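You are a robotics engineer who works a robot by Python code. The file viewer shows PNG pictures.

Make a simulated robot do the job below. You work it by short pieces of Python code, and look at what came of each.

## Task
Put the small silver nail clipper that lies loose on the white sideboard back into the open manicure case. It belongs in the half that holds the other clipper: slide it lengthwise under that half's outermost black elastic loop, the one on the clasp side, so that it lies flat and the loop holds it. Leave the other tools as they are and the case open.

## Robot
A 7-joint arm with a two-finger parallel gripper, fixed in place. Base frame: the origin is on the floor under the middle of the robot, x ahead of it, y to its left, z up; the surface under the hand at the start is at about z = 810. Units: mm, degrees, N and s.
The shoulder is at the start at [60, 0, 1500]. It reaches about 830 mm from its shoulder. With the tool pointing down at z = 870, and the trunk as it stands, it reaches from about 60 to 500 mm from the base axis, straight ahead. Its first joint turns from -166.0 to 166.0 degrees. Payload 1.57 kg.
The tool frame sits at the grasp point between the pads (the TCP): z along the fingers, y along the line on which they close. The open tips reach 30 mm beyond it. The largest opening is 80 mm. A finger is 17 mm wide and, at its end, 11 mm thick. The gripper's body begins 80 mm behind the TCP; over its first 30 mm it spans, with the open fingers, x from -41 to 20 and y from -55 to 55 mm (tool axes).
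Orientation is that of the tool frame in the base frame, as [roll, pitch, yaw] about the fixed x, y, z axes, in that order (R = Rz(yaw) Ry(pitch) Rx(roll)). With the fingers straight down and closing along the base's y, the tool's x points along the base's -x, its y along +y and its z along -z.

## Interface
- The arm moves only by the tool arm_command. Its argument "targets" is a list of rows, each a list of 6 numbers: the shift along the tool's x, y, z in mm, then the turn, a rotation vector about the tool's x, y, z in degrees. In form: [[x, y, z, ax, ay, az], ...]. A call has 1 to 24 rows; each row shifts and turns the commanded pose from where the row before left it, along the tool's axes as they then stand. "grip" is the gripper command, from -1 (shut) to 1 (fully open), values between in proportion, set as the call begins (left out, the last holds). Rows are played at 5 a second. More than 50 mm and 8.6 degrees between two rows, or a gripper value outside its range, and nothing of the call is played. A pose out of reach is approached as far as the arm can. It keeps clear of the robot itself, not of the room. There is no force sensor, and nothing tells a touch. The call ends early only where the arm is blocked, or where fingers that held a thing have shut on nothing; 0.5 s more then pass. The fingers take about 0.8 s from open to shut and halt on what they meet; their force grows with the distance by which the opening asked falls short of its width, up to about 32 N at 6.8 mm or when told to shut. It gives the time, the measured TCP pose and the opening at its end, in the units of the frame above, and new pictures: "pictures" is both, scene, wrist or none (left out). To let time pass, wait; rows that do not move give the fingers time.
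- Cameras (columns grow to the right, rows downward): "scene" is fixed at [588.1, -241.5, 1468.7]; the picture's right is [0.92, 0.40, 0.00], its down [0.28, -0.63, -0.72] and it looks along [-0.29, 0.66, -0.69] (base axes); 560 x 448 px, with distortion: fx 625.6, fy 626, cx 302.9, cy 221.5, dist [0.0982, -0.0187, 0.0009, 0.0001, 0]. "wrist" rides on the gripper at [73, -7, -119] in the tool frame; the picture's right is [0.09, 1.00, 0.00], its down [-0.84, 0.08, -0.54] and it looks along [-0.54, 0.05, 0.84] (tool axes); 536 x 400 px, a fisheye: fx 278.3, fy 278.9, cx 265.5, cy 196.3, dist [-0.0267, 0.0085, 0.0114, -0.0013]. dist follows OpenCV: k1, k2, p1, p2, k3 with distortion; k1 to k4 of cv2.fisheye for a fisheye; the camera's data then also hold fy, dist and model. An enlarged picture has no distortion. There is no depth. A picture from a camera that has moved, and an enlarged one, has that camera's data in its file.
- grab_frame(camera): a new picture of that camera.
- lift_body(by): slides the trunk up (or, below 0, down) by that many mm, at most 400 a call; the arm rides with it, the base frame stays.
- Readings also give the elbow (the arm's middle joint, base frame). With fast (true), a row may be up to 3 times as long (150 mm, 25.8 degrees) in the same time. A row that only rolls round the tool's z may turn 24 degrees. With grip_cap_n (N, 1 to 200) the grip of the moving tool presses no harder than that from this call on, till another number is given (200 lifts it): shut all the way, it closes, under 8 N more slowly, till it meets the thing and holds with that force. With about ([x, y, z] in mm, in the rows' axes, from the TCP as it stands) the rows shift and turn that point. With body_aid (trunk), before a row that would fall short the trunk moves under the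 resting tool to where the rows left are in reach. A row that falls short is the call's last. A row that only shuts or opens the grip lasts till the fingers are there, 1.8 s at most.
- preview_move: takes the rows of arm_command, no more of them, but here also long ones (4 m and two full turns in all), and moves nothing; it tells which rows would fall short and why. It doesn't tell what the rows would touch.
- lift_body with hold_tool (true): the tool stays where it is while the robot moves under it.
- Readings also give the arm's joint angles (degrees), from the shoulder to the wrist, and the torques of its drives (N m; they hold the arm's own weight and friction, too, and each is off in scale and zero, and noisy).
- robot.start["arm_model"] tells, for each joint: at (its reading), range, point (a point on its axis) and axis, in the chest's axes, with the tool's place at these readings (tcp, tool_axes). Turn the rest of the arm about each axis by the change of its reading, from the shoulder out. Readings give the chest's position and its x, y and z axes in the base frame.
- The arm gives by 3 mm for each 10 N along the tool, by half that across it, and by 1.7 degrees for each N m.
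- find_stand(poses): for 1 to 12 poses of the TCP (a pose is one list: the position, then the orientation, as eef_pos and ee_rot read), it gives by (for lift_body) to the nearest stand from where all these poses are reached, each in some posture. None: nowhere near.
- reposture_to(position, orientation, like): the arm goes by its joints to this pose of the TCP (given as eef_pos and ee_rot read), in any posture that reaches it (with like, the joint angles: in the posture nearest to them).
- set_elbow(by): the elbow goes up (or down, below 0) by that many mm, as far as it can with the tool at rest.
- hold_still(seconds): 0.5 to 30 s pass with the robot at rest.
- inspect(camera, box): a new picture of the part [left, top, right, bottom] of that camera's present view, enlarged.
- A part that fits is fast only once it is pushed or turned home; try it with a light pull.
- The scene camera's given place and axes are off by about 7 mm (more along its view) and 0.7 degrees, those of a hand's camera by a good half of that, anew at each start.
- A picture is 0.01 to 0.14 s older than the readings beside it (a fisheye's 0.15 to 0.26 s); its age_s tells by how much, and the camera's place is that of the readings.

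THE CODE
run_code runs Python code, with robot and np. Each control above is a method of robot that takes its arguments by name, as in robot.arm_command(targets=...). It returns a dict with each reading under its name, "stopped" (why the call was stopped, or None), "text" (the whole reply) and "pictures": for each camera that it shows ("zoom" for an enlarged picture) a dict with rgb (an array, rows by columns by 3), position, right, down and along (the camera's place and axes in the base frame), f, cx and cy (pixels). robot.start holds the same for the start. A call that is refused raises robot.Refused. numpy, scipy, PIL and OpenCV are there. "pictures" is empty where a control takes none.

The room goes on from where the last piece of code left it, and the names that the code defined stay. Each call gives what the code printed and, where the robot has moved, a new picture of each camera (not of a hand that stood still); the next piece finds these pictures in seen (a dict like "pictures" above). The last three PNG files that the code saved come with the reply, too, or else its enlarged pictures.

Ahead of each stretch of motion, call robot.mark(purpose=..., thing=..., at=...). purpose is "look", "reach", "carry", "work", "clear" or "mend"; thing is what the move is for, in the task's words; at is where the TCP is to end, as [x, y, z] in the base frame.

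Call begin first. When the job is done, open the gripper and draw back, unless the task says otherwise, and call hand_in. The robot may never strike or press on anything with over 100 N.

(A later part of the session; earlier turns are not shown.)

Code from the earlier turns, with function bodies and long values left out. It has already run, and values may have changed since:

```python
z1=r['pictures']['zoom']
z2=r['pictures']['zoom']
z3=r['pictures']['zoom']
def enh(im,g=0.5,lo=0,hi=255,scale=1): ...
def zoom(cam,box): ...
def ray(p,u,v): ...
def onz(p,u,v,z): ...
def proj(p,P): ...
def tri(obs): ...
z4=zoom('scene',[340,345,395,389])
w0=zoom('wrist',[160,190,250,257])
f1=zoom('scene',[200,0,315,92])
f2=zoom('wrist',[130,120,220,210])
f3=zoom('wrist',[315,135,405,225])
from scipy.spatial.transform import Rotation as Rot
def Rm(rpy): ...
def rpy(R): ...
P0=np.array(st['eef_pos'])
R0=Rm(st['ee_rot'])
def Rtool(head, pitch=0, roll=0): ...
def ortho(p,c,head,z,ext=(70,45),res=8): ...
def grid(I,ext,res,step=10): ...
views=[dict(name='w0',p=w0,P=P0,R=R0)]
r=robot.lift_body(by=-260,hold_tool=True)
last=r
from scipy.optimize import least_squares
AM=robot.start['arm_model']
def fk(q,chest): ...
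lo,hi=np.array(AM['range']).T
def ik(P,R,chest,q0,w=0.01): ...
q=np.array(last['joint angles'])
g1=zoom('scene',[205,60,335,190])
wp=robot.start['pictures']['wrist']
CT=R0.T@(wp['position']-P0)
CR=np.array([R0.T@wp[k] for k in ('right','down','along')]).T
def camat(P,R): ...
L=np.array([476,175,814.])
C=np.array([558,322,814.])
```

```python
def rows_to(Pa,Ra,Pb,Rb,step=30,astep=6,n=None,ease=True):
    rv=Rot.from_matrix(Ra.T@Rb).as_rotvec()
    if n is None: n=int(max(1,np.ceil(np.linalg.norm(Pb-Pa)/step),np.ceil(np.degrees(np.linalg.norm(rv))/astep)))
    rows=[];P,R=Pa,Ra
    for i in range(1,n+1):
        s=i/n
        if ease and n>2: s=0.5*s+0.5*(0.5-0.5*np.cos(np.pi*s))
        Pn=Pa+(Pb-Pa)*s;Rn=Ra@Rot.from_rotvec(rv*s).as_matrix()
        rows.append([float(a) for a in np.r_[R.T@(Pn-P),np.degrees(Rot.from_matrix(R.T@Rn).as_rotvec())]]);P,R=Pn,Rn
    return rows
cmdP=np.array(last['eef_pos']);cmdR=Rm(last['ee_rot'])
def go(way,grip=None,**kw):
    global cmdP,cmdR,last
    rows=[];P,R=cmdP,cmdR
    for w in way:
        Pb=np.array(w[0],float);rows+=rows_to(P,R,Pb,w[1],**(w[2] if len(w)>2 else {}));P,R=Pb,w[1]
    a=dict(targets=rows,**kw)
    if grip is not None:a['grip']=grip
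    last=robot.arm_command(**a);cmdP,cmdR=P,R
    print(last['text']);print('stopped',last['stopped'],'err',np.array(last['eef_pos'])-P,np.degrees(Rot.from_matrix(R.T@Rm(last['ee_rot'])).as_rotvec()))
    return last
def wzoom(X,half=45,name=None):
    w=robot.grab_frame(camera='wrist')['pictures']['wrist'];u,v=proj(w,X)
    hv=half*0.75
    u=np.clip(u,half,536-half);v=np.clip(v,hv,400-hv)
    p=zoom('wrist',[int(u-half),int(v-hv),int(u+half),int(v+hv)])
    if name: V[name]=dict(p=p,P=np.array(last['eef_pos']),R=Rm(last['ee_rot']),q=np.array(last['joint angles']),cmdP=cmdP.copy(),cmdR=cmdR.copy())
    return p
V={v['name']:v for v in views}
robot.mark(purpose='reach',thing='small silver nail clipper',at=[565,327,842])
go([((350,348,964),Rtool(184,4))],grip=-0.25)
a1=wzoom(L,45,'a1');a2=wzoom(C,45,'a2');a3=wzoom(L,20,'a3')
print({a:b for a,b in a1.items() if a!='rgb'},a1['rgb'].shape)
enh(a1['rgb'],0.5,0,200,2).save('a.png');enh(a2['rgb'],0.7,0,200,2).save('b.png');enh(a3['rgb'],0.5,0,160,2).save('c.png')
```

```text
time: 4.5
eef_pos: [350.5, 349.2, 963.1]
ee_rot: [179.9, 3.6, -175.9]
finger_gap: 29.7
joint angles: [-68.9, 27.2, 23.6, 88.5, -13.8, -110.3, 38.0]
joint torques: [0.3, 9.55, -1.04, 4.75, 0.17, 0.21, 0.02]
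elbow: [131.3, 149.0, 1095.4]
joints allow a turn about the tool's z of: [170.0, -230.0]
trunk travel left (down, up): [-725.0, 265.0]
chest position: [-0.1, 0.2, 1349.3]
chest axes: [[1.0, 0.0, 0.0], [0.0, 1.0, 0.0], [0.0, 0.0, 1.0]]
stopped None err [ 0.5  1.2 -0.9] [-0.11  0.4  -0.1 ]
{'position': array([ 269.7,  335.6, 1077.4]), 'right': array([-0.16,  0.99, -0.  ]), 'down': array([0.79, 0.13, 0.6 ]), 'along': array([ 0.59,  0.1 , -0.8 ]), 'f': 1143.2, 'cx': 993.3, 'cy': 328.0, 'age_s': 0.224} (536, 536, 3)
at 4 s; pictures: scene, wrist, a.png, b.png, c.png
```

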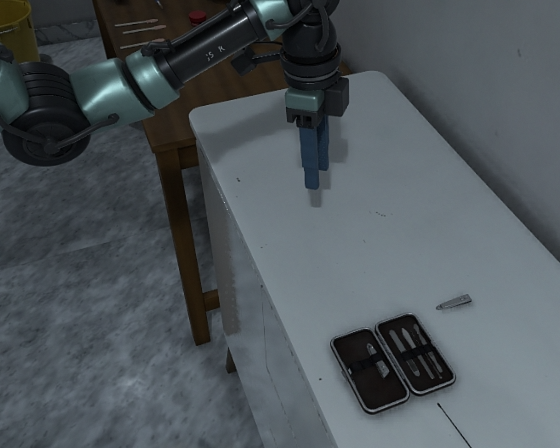

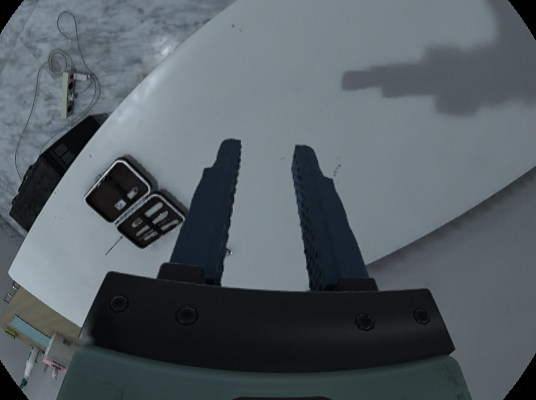

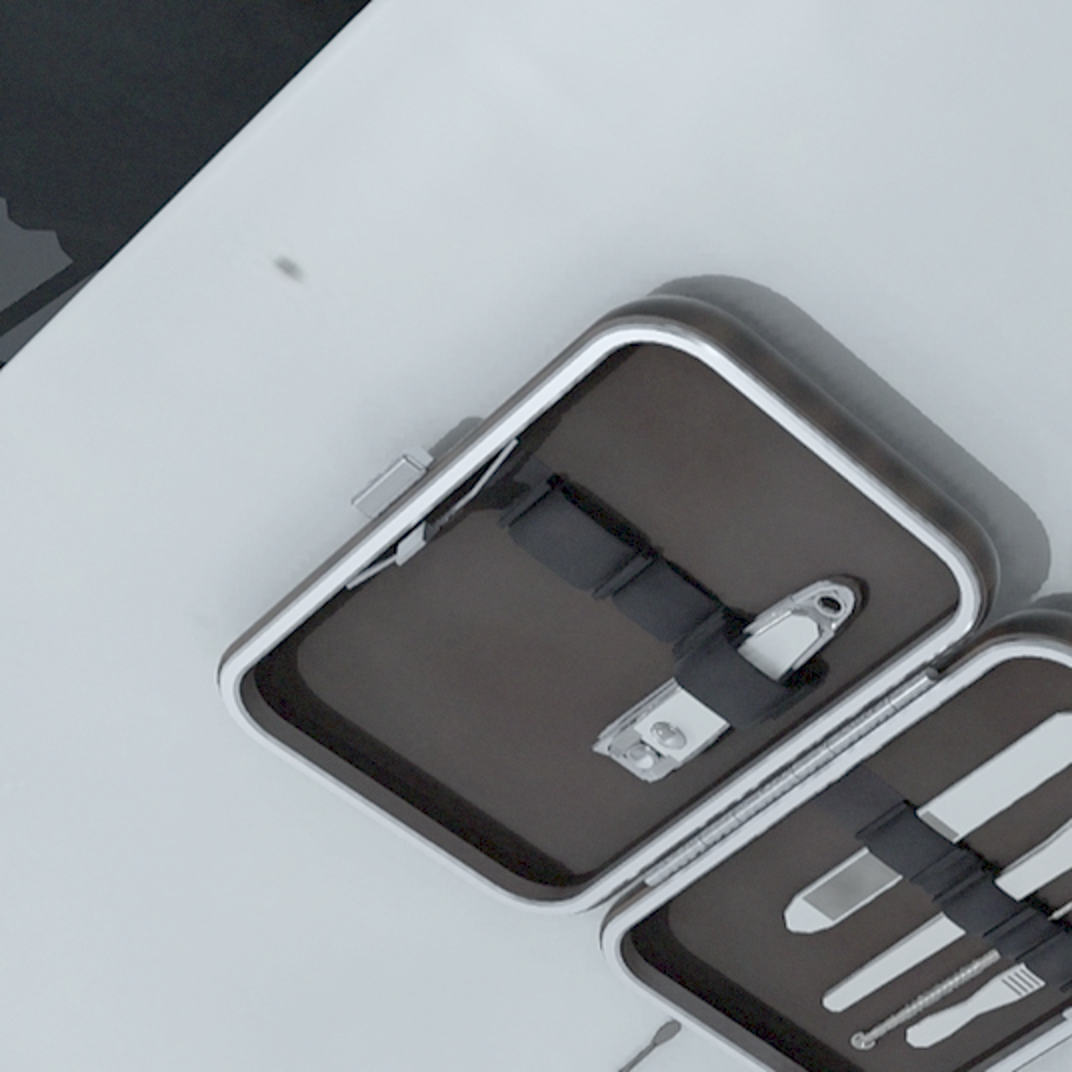

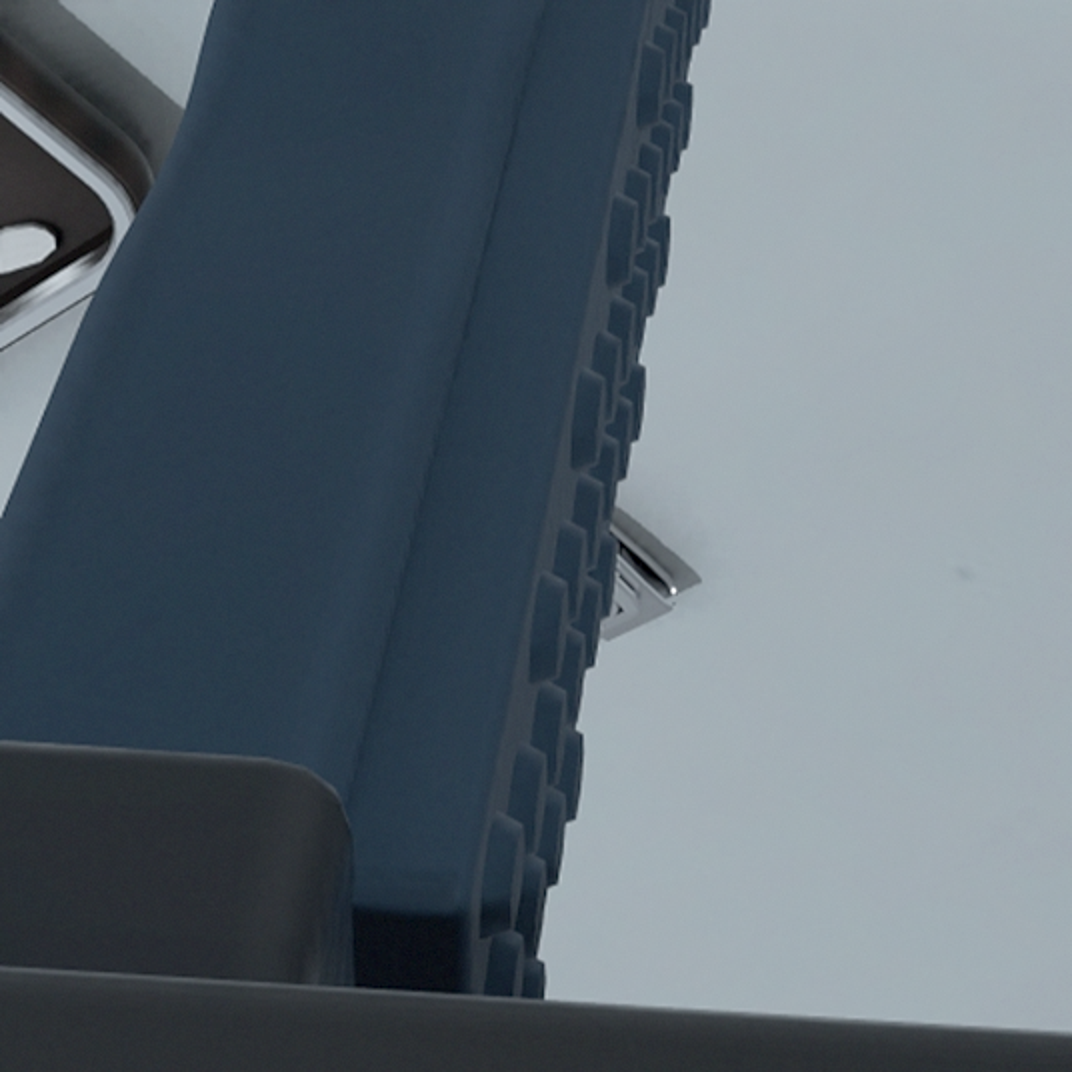

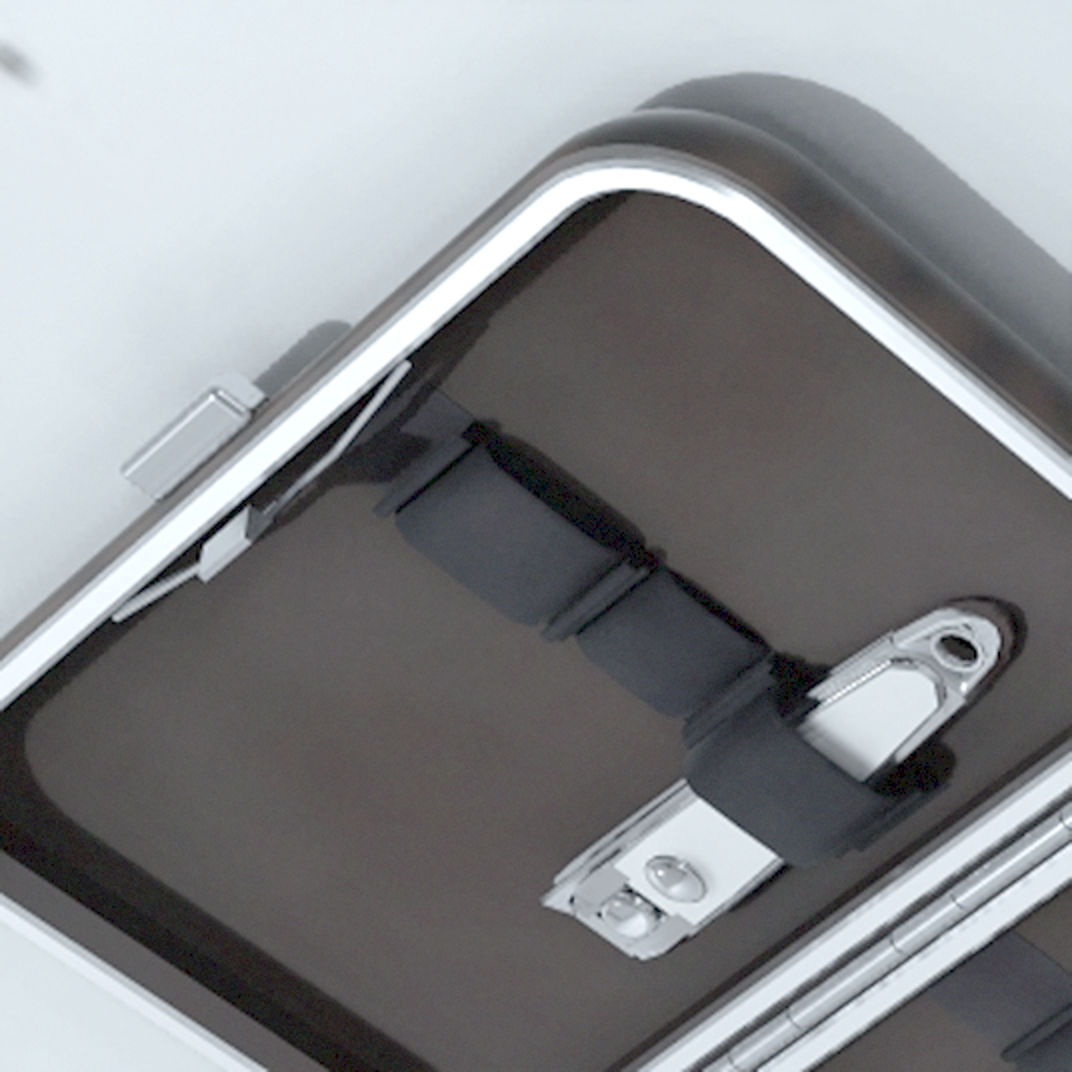

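```python
def keep(name,p):
    V[name]=dict(p=p,P=np.array(last['eef_pos']),R=Rm(last['ee_rot']),q=np.array(last['joint angles']),cmdP=cmdP.copy(),cmdR=cmdR.copy(),gap=last['finger_gap']);return p
fa=keep('fa',zoom('wrist',[215,105,325,215]))
ga=keep('ga',zoom('scene',[270,125,363,200]))
keep('a4',zoom('wrist',[100,170,190,260]))
keep('afull',robot.grab_frame(camera='wrist')['pictures']['wrist'])
go([((445,338,972),Rtool(197,8))])
b1=wzoom([495,185,815],55,'b1');b2=wzoom(C,45,'b2');b3=wzoom(L,20,'b3')
gb=keep('gb',zoom('scene',[335,130,428,205]))
keep('bfull',robot.grab_frame(camera='wrist')['pictures']['wrist'])
enh(b1['rgb'],0.5,0,200,2).save('a.png');enh(b2['rgb'],0.7,0,200,2).save('b.png');enh(b3['rgb'],0.5,0,160,2).save('c.png')
```

```text
time: 5.8
eef_pos: [446.4, 338.2, 971.6]
ee_rot: [-179.9, 8.0, -162.8]
finger_gap: 29.7
joint angles: [-57.2, 35.7, 22.8, 76.3, -16.2, -101.6, 15.8]
joint torques: [-0.22, 10.98, -1.07, 4.87, 0.23, 0.29, 0.01]
elbow: [177.9, 161.5, 1120.4]
joints allow a turn about the tool's z of: [180.0, -230.0]
trunk travel left (down, up): [-725.0, 265.0]
chest position: [-0.2, 0.2, 1349.1]
chest axes: [[1.0, 0.0, 0.0001], [0.0, 1.0, 0.0], [-0.0001, 0.0, 1.0]]
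stopped None err [ 1.4  0.2 -0.4] [ 0.07 -0.   -0.2 ]
at 6 s; pictures: scene, wrist, a.png, b.png, c.png
```

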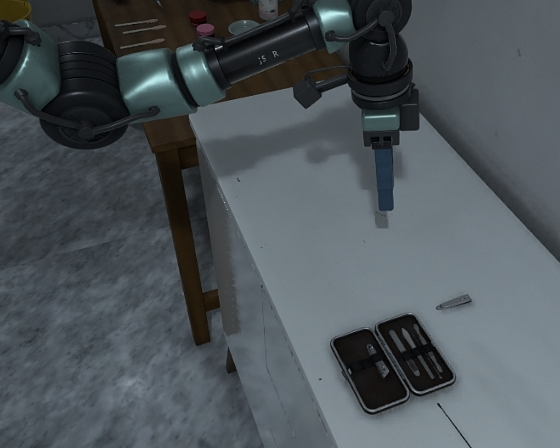

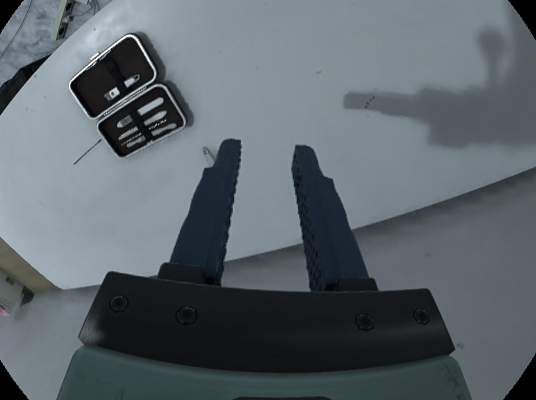

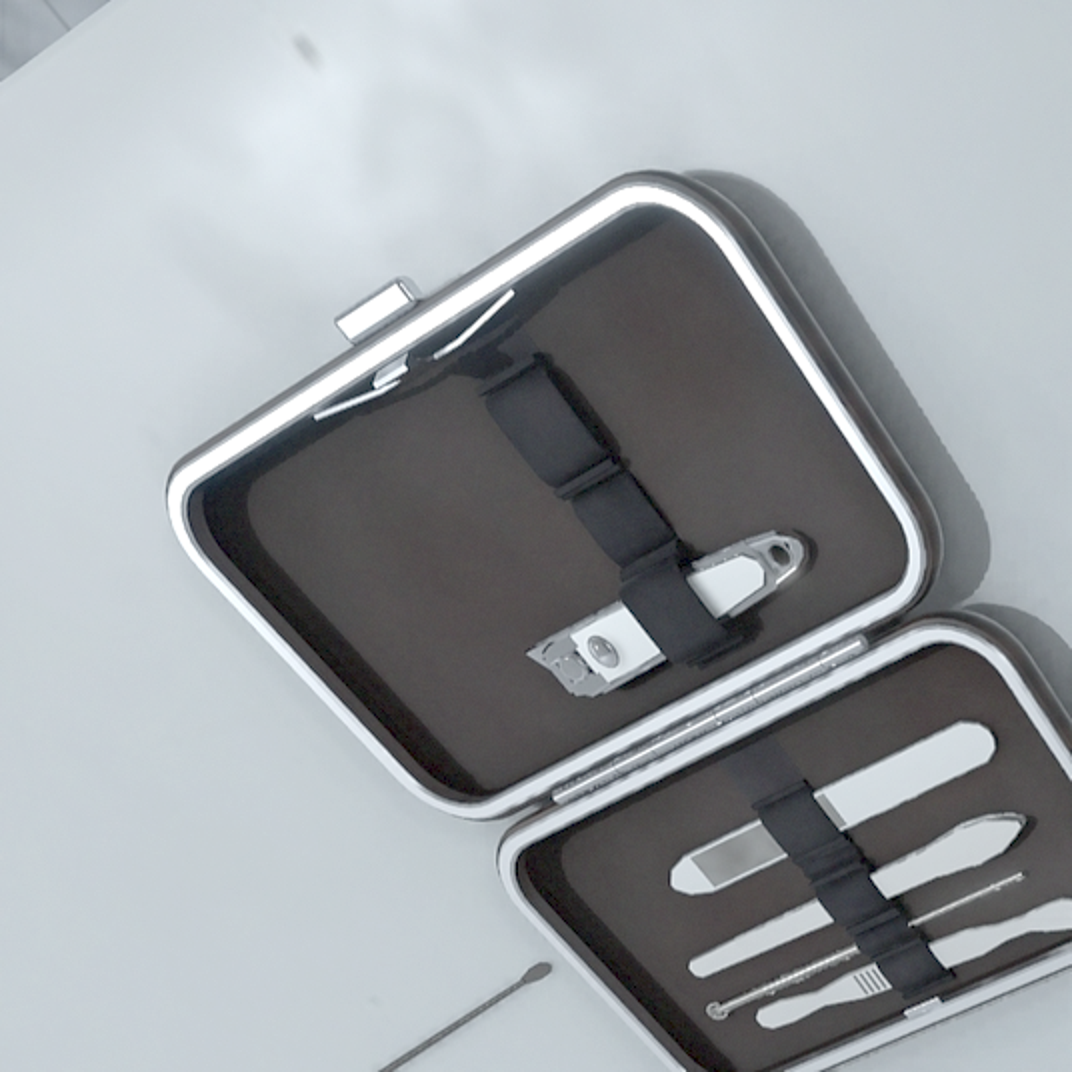

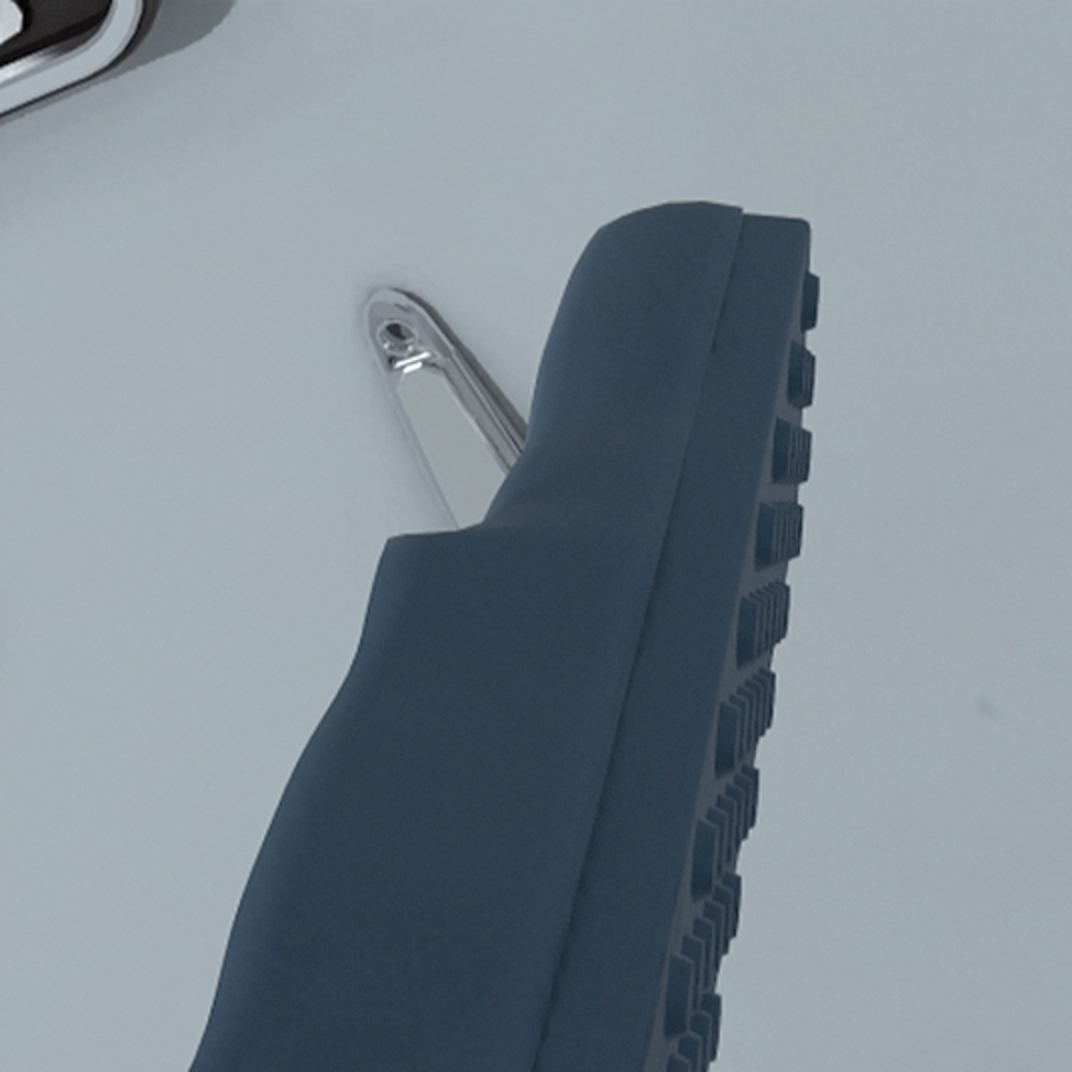

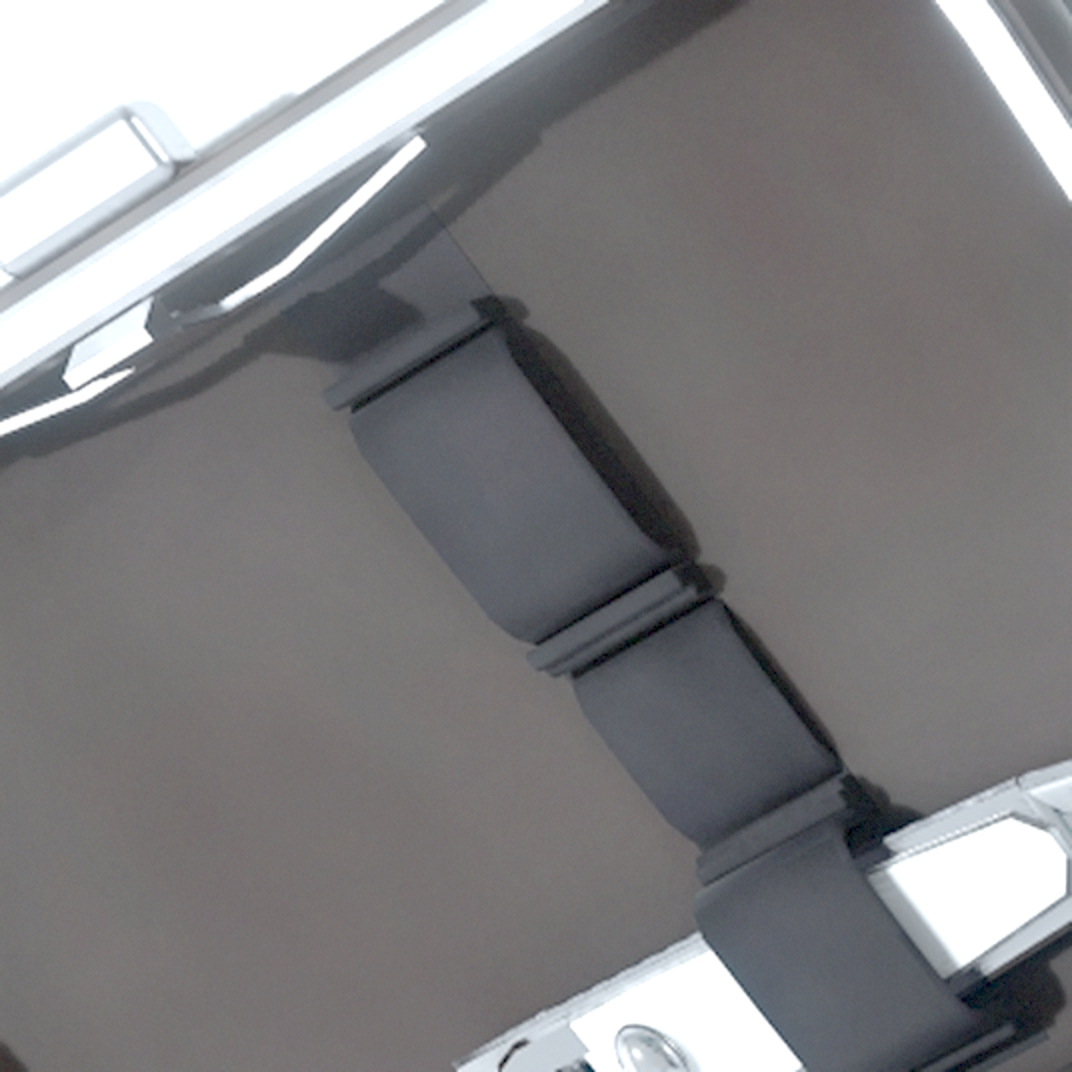

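```python
keep('b4',zoom('wrist',[100,80,195,160]))
keep('b5',zoom('wrist',[65,60,135,125]))
go([((558,322,978),Rtool(224,9))])
c1=wzoom(C,45,'c1')
gc=keep('gc',zoom('scene',[430,150,523,225]))
keep('cfull',robot.grab_frame(camera='wrist')['pictures']['wrist'])
enh(c1['rgb'],0.7,0,200,2).save('a.png');enh(gc['rgb'],0.7,0,200,2).save('b.png');enh(gb['rgb'],0.7,0,200,2).save('c.png')
```

```text
time: 7.2
eef_pos: [558.8, 321.5, 978.1]
ee_rot: [179.9, 9.2, -135.8]
finger_gap: 29.7
joint angles: [-38.8, 53.7, 17.9, 44.3, -11.5, -87.7, -17.7]
joint torques: [0.12, 12.98, -0.78, 4.97, 0.21, 0.2, -0.02]
elbow: [267.3, 155.8, 1193.7]
joints allow a turn about the tool's z of: [200.0, -160.0]
trunk travel left (down, up): [-725.0, 265.0]
chest position: [-0.1, 0.2, 1349.1]
chest axes: [[1.0, 0.0, 0.0], [0.0, 1.0, 0.0], [0.0, 0.0, 1.0]]
stopped None err [ 0.8 -0.5  0.1] [-0.13 -0.2  -0.2 ]
at 7 s; pictures: scene, wrist, a.png, b.png, c.png
```

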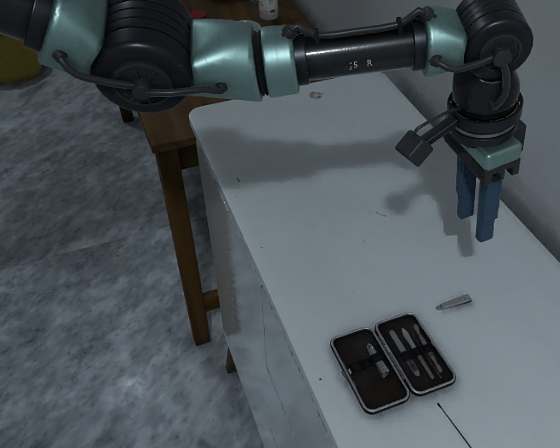

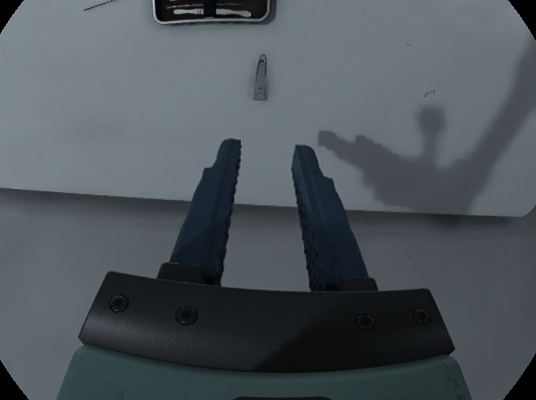

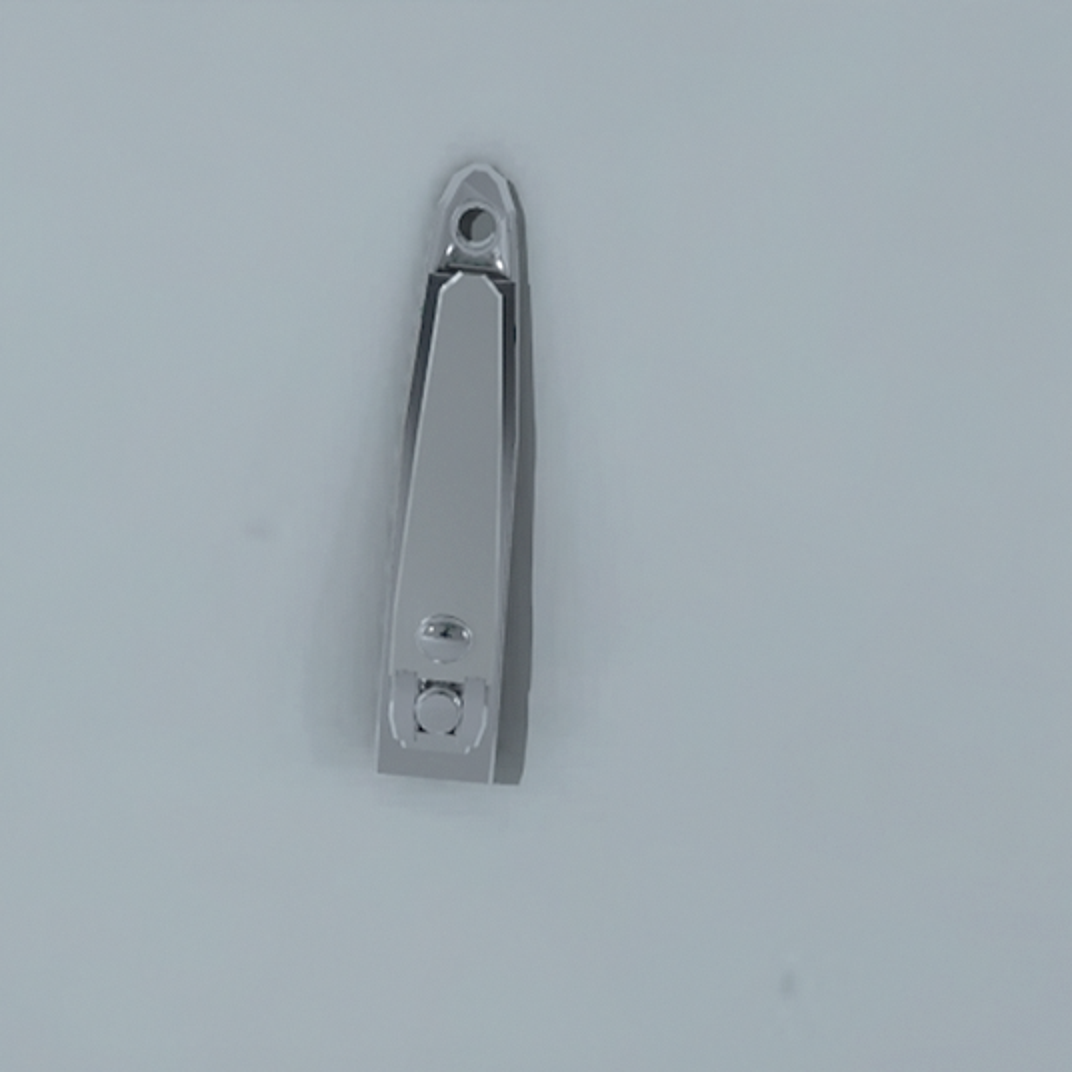

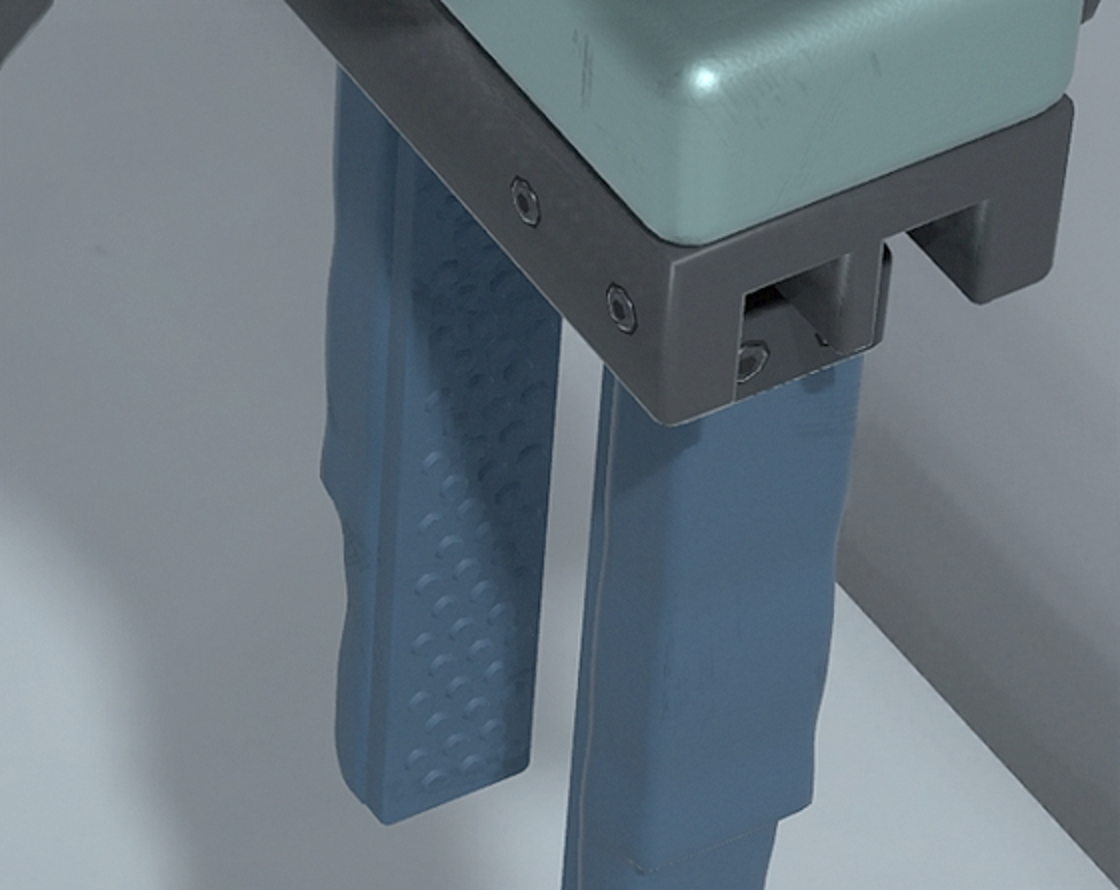

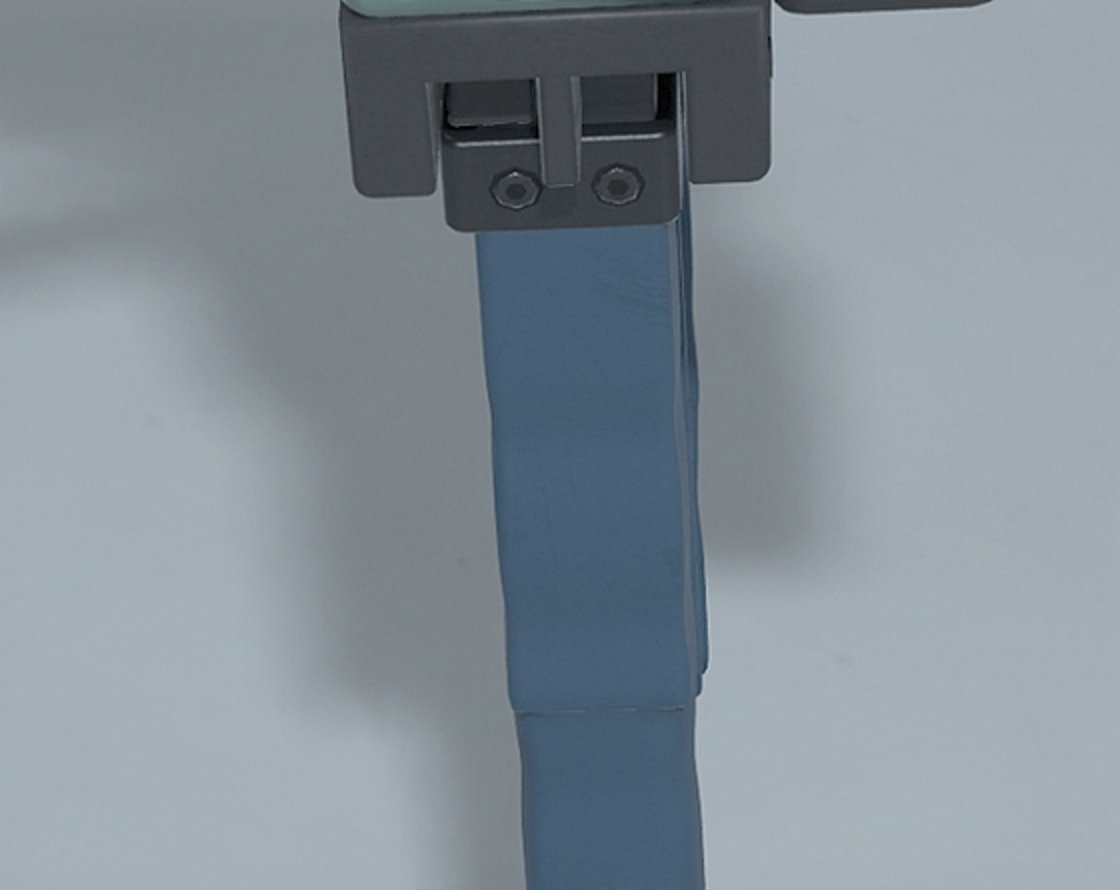

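```python
keep('c2',zoom('wrist',[150,0,280,60]))
keep('c3',zoom('wrist',[395,60,465,120]))
keep('gc2',zoom('scene',[435,175,528,250]))
last=robot.lift_body(by=-105);print(last['text']);cmdP=cmdP+[0,0,-105]
d1=wzoom(C,48,'d1')
gd=keep('gd',zoom('scene',[415,245,508,320]))
keep('dfull',robot.grab_frame(camera='wrist')['pictures']['wrist'])
enh(d1['rgb'],0.7,0,200,2).save('a.png');enh(gd['rgb'],0.7,0,200,2).save('b.png');enh(V['c2']['p']['rgb'],0.7,0,200,2).save('c.png')
```

```text
time: 9.0
eef_pos: [559.6, 321.4, 872.4]
ee_rot: [179.9, 9.0, -135.9]
finger_gap: 29.7
joint angles: [-39.2, 54.0, 19.0, 43.9, -12.5, -87.5, -17.9]
joint torques: [0.56, 12.89, -0.78, 4.4, 0.31, 0.28, 0.01]
elbow: [265.0, 155.6, 1092.2]
trunk travel left (down, up): [-620.0, 370.0]
chest position: [0.2, -0.2, 1244.8]
chest axes: [[1.0, 0.0, 0.0001], [0.0, 1.0, 0.0], [-0.0001, 0.0, 1.0]]
at 9 s; pictures: scene, wrist, a.png, b.png, c.png
```

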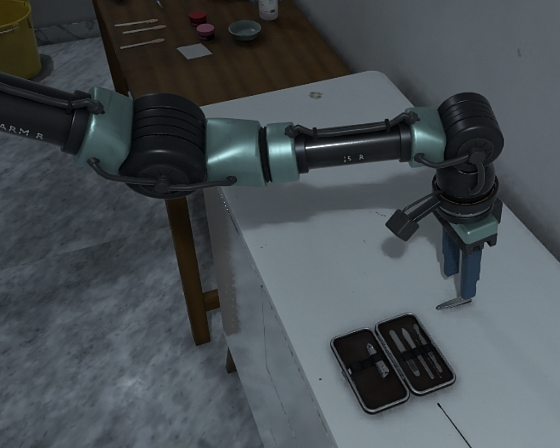

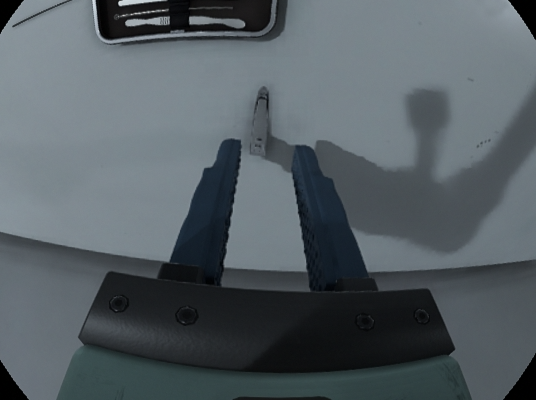

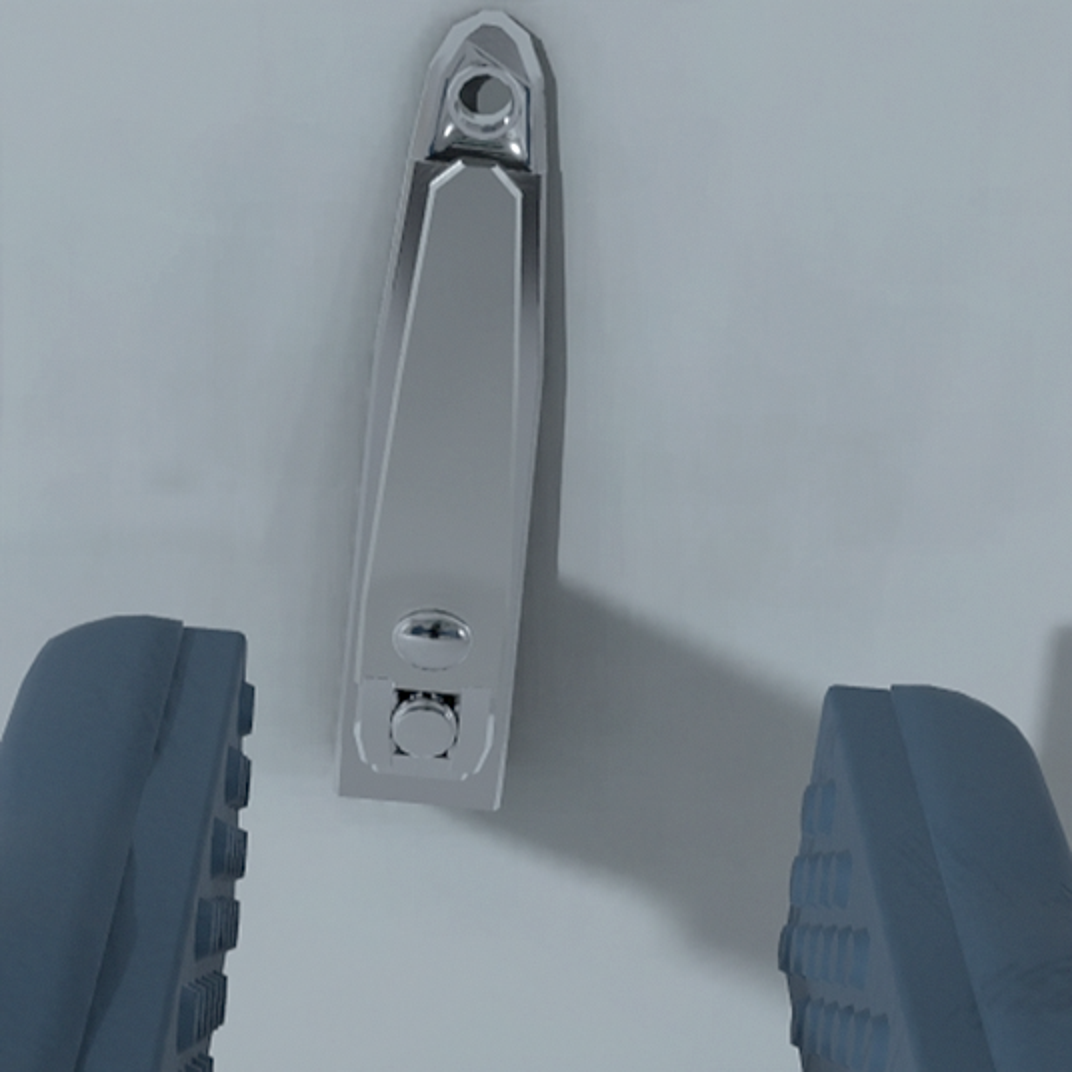

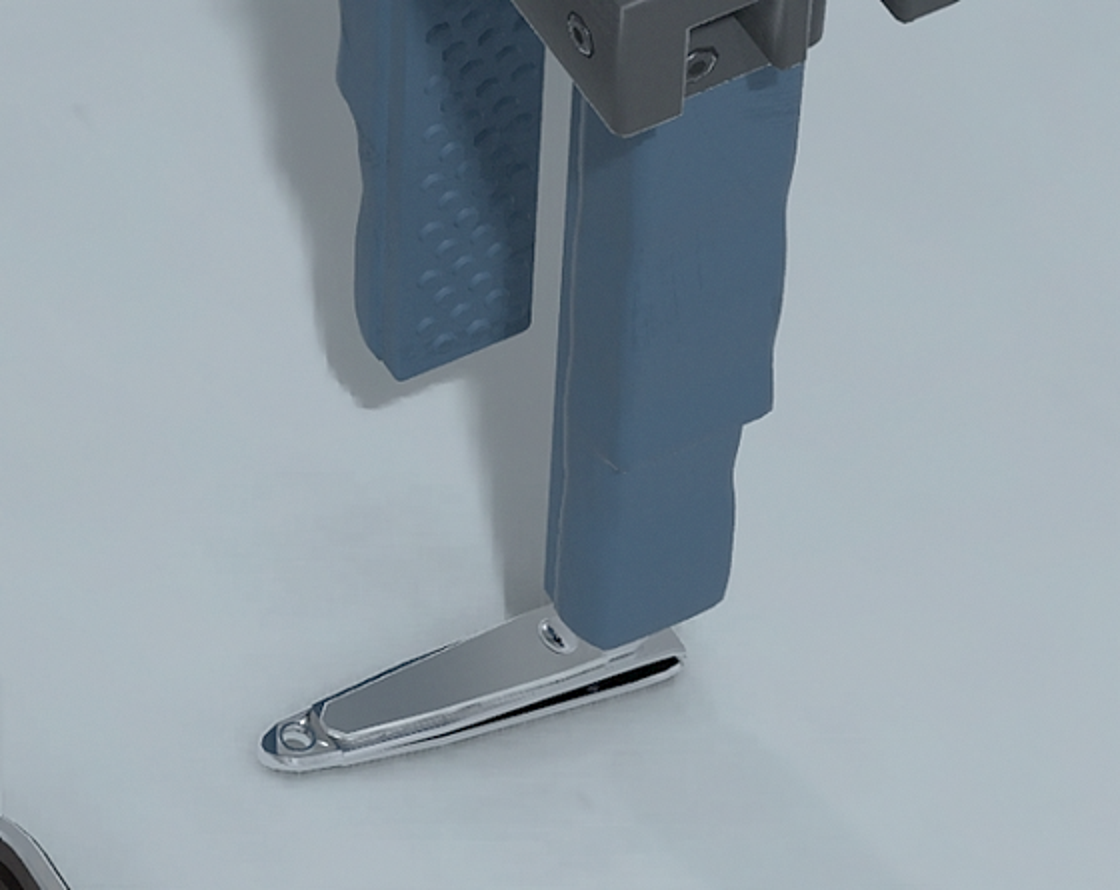

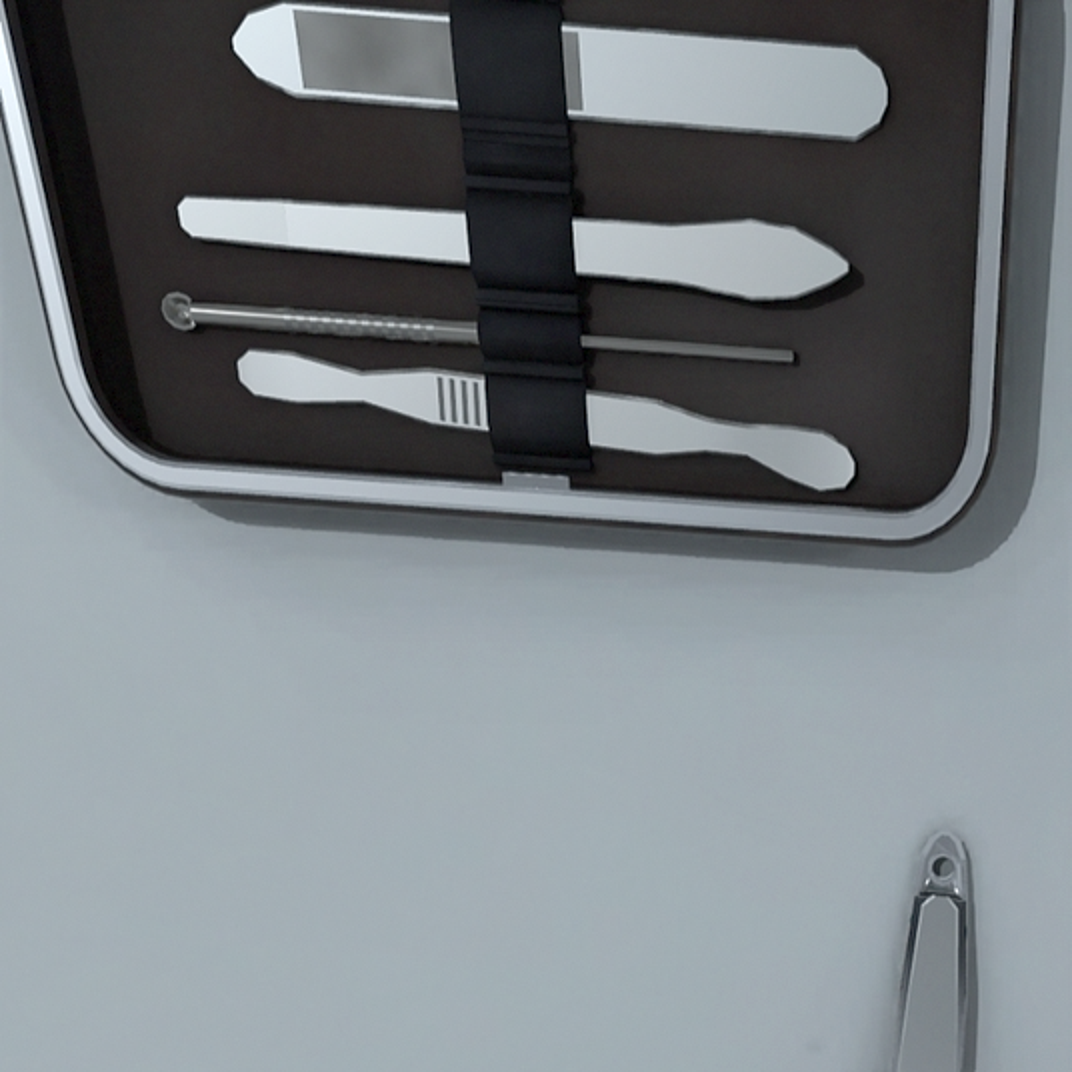

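```python
keep('d2',zoom('wrist',[95,0,200,50]));keep('d3',zoom('wrist',[190,0,290,50]));keep('d4',zoom('wrist',[455,115,515,170]))
for n,p in [('z1',z1),('z2',z2),('z3',z3),('z4',z4),('f1',f1),('f2',f2),('f3',f3)]: V[n]=dict(p=p,P=P0,R=R0,gap=80.1)
V['g1']['gap']=80.1;V['w0']['gap']=80.1
for n in V: V[n].setdefault('gap',29.7)
OBS=[]
def ob(pt,lst):
    for t in lst:
        s=t[3] if len(t)>3 else 2
        OBS.append((pt,t[0],(t[1]+.5)/s-.5,(t[2]+.5)/s-.5))
ob('hole',[('z3',140,289,1),('gd',296,736),('d1',485,100),('c1',475,227),('b2',398,335),('w0',556,454,1.5),('c2',942,866)])
ob('pin',[('z3',373,194,1),('d1',424,731),('c1',438,711),('w0',667,571,1.5)])
ob('bump',[('z3',334,210,1),('gd',555,636),('d1',432,638),('c1',444,637),('w0',649,549,1.5)])
ob('hcL',[('d1',340,795),('c1',378,772),('z3',432,222,1),('gd',686,652),('w0',668,587,1.5)])
ob('hcR',[('d1',499,810),('c1',493,783),('z3',394,169,1),('w0',704,568,1.5),('a2',673,608)])
ob('ball',[('z1',404,298,1),('w0',112,520,1.5),('a1',862,1040),('b1',716,1011),('c2',177,311)])
ob('etip',[('z1',313,156,1),('z2',964,60),('w0',317,365,1.5),('b1',1025,875),('c2',794,356)])
ob('ohole',[('z2',556,209),('z4',604,22),('a1',829,605),('a3',957,651),('b1',781,554)])
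ob('obump',[('z2',685,410),('z4',868,427),('a1',667,735),('a3',675,878),('b1',602,651)])
ob('opin',[('z2',709,446),('z4',918,506),('a1',643,757),('a3',629,916),('b1',570,668)])
ob('spot',[('z2',63,539),('a1',288,267),('b1',305,49)])
ob('sprF',[('z4',44,324),('a3',407,364),('b3',422,140),('a1',516,441),('b1',512,292)])
ob('sprN',[('z2',424,628),('a3',116,617),('a1',349,587),('b1',315,417)])
ob('spot2',[('c1',787,984),('b2',988,708),('a2',964,573),('z3',393,8,1)])
ob('spot3',[('c1',258,529),('d1',168,481),('z3',353,335,1),('c2',812,1047)])
ob('T+f',[('d1',830,686),('gd',399,382),('gc',386,826),('f3',183,179,1.5),('f1',636,484),('g1',555,544)])
ob('T+b',[('gd',531,327),('gc',529,768),('f3',133,368,1.5),('f1',750,510),('g1',626,563)])
ob('T-f',[('d1',245,632),('f2',621,209,1.5),('b2',809,220)])
ob('T-b',[('f2',632,405,1.5)])
ob('S1',[('dfull',119,303,1),('gc',621,308),('gd',579,35)])
ob('S2',[('dfull',187,315,1),('gc',524,201)])
sp=robot.start['pictures']['scene'];SP=np.array(sp['position']);SR=np.array([sp[k] for k in ('right','down','along')]).T
def isscene(n): return np.linalg.norm(V[n]['p']['position']-SP)<1
def ncoord(n,u,v):
    p=V[n]['p'];o,d=ray(p,u,v);c=np.linalg.solve(np.array([p[k] for k in ('right','down','along')]).T,d);return c/np.linalg.norm(c)
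def pkey(n): return tuple(np.round(V[n]['P'],1))
rv=lambda a:Rot.from_rotvec(np.radians(a)).as_matrix()
for n in V:
    if not isscene(n): print(n,V[n]['R'].T@(V[n]['p']['position']-V[n]['P']),end='; ')
def solve(verbose=True,extra=None):
    global SOL
    keys=sorted({pkey(o[1]) for o in OBS});pts=sorted({o[0] for o in OBS if o[0][0]!='T'})
    x0=[np.zeros(12),np.array([16.,0,30,1.0,0]),np.zeros(6*len(keys))]
    for pt in pts:
        oo=[o for o in OBS if o[0]==pt]
        if pt[0] in 'SH': x0.append(np.array([20,-30,-80.]) if pt[0]=='S' else np.array([30,0,25.]))
        else: x0.append(tri([(V[o[1]]['p'],o[2],o[3]) for o in oo])[0])
    x0=np.concatenate(x0);nc=[ncoord(*o[1:]) for o in OBS]
    def unpack(x):
        S=dict(CT=CT+x[:3],CR=CR@rv(x[3:6]),SP=SP+x[6:9],SR=SR@rv(x[9:12]),fin=x[12:17])
        S['dp']={k:x[17+6*i:23+6*i] for i,k in enumerate(keys)};b=17+6*len(keys)
        S['dR']={k:rv(S['dp'][k][3:]) for k in keys}
        S['X']={p:x[b+3*i:b+3*i+3] for i,p in enumerate(pts)};return S
    meta=[(pkey(o[1]),isscene(o[1]),min(V[o[1]]['p']['f'],3700 if isscene(o[1]) else 1600)) for o in OBS]
    def res(x):
        S=unpack(x);r=[]
        for (pt,n,u,v),c,(k,sc,f) in zip(OBS,nc,meta):
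            P=V[n]['P']+S['dp'][k][:3];R=S['dR'][k]@V[n]['R']
            if pt[0]=='T':
                F=S['fin'];X=P+R@np.array([F[0] if pt[2]=='f' else F[1],(1 if pt[1]=='+' else -1)*(V[n]['gap']/2+F[3])+F[4],F[2]])
            elif pt[0] in 'SH':X=P+R@S['X'][pt]
            else:X=S['X'][pt]
            q=S['SR'].T@(X-S['SP']) if sc else S['CR'].T@(R.T@(X-P)-S['CT'])
            r.append((q/np.linalg.norm(q)-c)*f/1.0)
        r=[np.concatenate(r),x[:3]/2.5,x[3:6]/0.3,x[6:9]/6,x[9:12]/0.5,[(x[14]-30)/1.0,x[16]/0.3]]
        for k in keys:r.append(S['dp'][k]/np.array([.5,.5,.5,.1,.1,.1]))
        if extra: r.append(extra(S))
        return np.concatenate(r)
    s=least_squares(res,x0,loss='soft_l1',f_scale=2);SOL=unpack(s.x)
    sd=np.sqrt(np.diag(np.linalg.inv(s.jac.T@s.jac)))
    if verbose:
        print('\ncost',s.cost,'wrist',s.x[:6],sd[:6],'\nscene',s.x[6:12],sd[6:12],'\nfin',s.x[12:17],sd[12:17],SOL['CT'])
        for k in keys:print(k,SOL['dp'][k])
        for p in pts:print(p,SOL['X'][p])
        e=np.linalg.norm(s.fun[:3*len(OBS)].reshape(-1,3),axis=1);print('rms',np.sqrt((e**2).mean()),[(o[0],o[1],round(a,1)) for o,a in zip(OBS,e) if a>2])
solve()
```

```text
w0 [  75.98   -7.33 -120.93]; a1 [  74.23   -7.58 -119.21]; a2 [  74.23   -7.58 -119.21]; a3 [  74.23   -7.58 -119.21]; fa [  74.23   -7.58 -119.21]; a4 [  74.23   -7.58 -119.21]; afull [  74.23   -7.58 -119.21]; b1 [  74.49   -7.78 -117.9 ]; b2 [  74.49   -7.78 -117.9 ]; b3 [  74.49   -7.78 -117.9 ]; bfull [  74.49   -7.78 -117.9 ]; b4 [  74.49   -7.78 -117.9 ]; b5 [  74.49   -7.78 -117.9 ]; c1 [  74.04   -6.95 -118.58]; cfull [  74.04   -6.95 -118.58]; c2 [  74.04   -6.95 -118.58]; c3 [  74.04   -6.95 -118.58]; d1 [  73.77   -6.53 -119.02]; dfull [  73.77   -6.53 -119.02]; d2 [  73.77   -6.53 -119.02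]; d3 [  73.77   -6.53 -119.02]; d4 [  73.77   -6.53 -119.02]; f2 [  75.98   -7.33 -120.93]; f3 [  75.98   -7.33 -120.93]; 
cost 84.49358111275342 wrist [-10.01  -1.16   2.18  -0.24   0.32  -0.06] [1.35 0.57 1.01 0.14 0.16 0.09] 
scene [-1.13  3.43 -2.93 -0.35  0.3  -0.22] [2.53 2.29 2.23 0.17 0.15 0.12] 
fin [ 6.91 -9.42 29.86  0.95 -0.09] [1.26 1.24 0.94 0.1  0.3 ] [  65.97   -8.5  -118.75]
(np.float64(263.1), np.float64(362.3), np.float64(959.2)) [ 1.11 -0.1  -0.68 -0.02 -0.02 -0.02]
(np.float64(264.9), np.float64(362.7), np.float64(1096.1)) [-0.8  -0.46  0.6  -0.04 -0.32  0.13]
(np.float64(350.5), np.float64(349.2), np.float64(963.1)) [-0.97  0.34  0.46  0.03 -0.03 -0.01]
(np.float64(446.4), np.float64(338.2), np.float64(971.6)) [ 0.59 -0.26 -0.5  -0.03  0.    0.1 ]
(np.float64(558.8), np.float64(321.5), np.float64(978.1)) [ 0.03  0.04 -0.52  0.06  0.61 -0.63]
(np.float64(559.6), np.float64(321.4), np.float64(872.4)) [ 0.05  0.41  0.66 -0.05  0.1  -0.06]
S1 [ 19.18 -33.69 -90.22]
S2 [ 19.68 -18.91 -90.51]
ball [576.48 201.05 815.56]
bump [571.36 325.75 818.13]
etip [525.31 250.84 815.49]
hcL [584.87 331.53 815.79]
hcR [577.42 339.1  816.17]
hole [548.27 303.64 813.53]
obump [510.13 184.01 821.05]
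ohole [485.95 207.66 816.72]
opin [514.5  179.91 821.57]
pin [575.9  330.06 819.29]
spot [446.88 143.27 811.41]
spot2 [569.95 374.71 811.51]
spot3 [579.3  309.39 811.84]
sprF [463.19 171.98 819.71]
sprN [491.51 144.52 819.68]
rms 1.0476964596226113 [('hcL', 'w0', np.float64(2.4)), ('ball', 'c2', np.float64(2.2)), ('T+f', 'gd', np.float64(3.4)), ('T+f', 'gc', np.float64(2.1)), ('T+b', 'gd', np.float64(4.0)), ('T-b', 'f2', np.float64(2.7))]
at 9 s; pictures: 068_zoom.png, 069_zoom.png, 070_zoom.png
```

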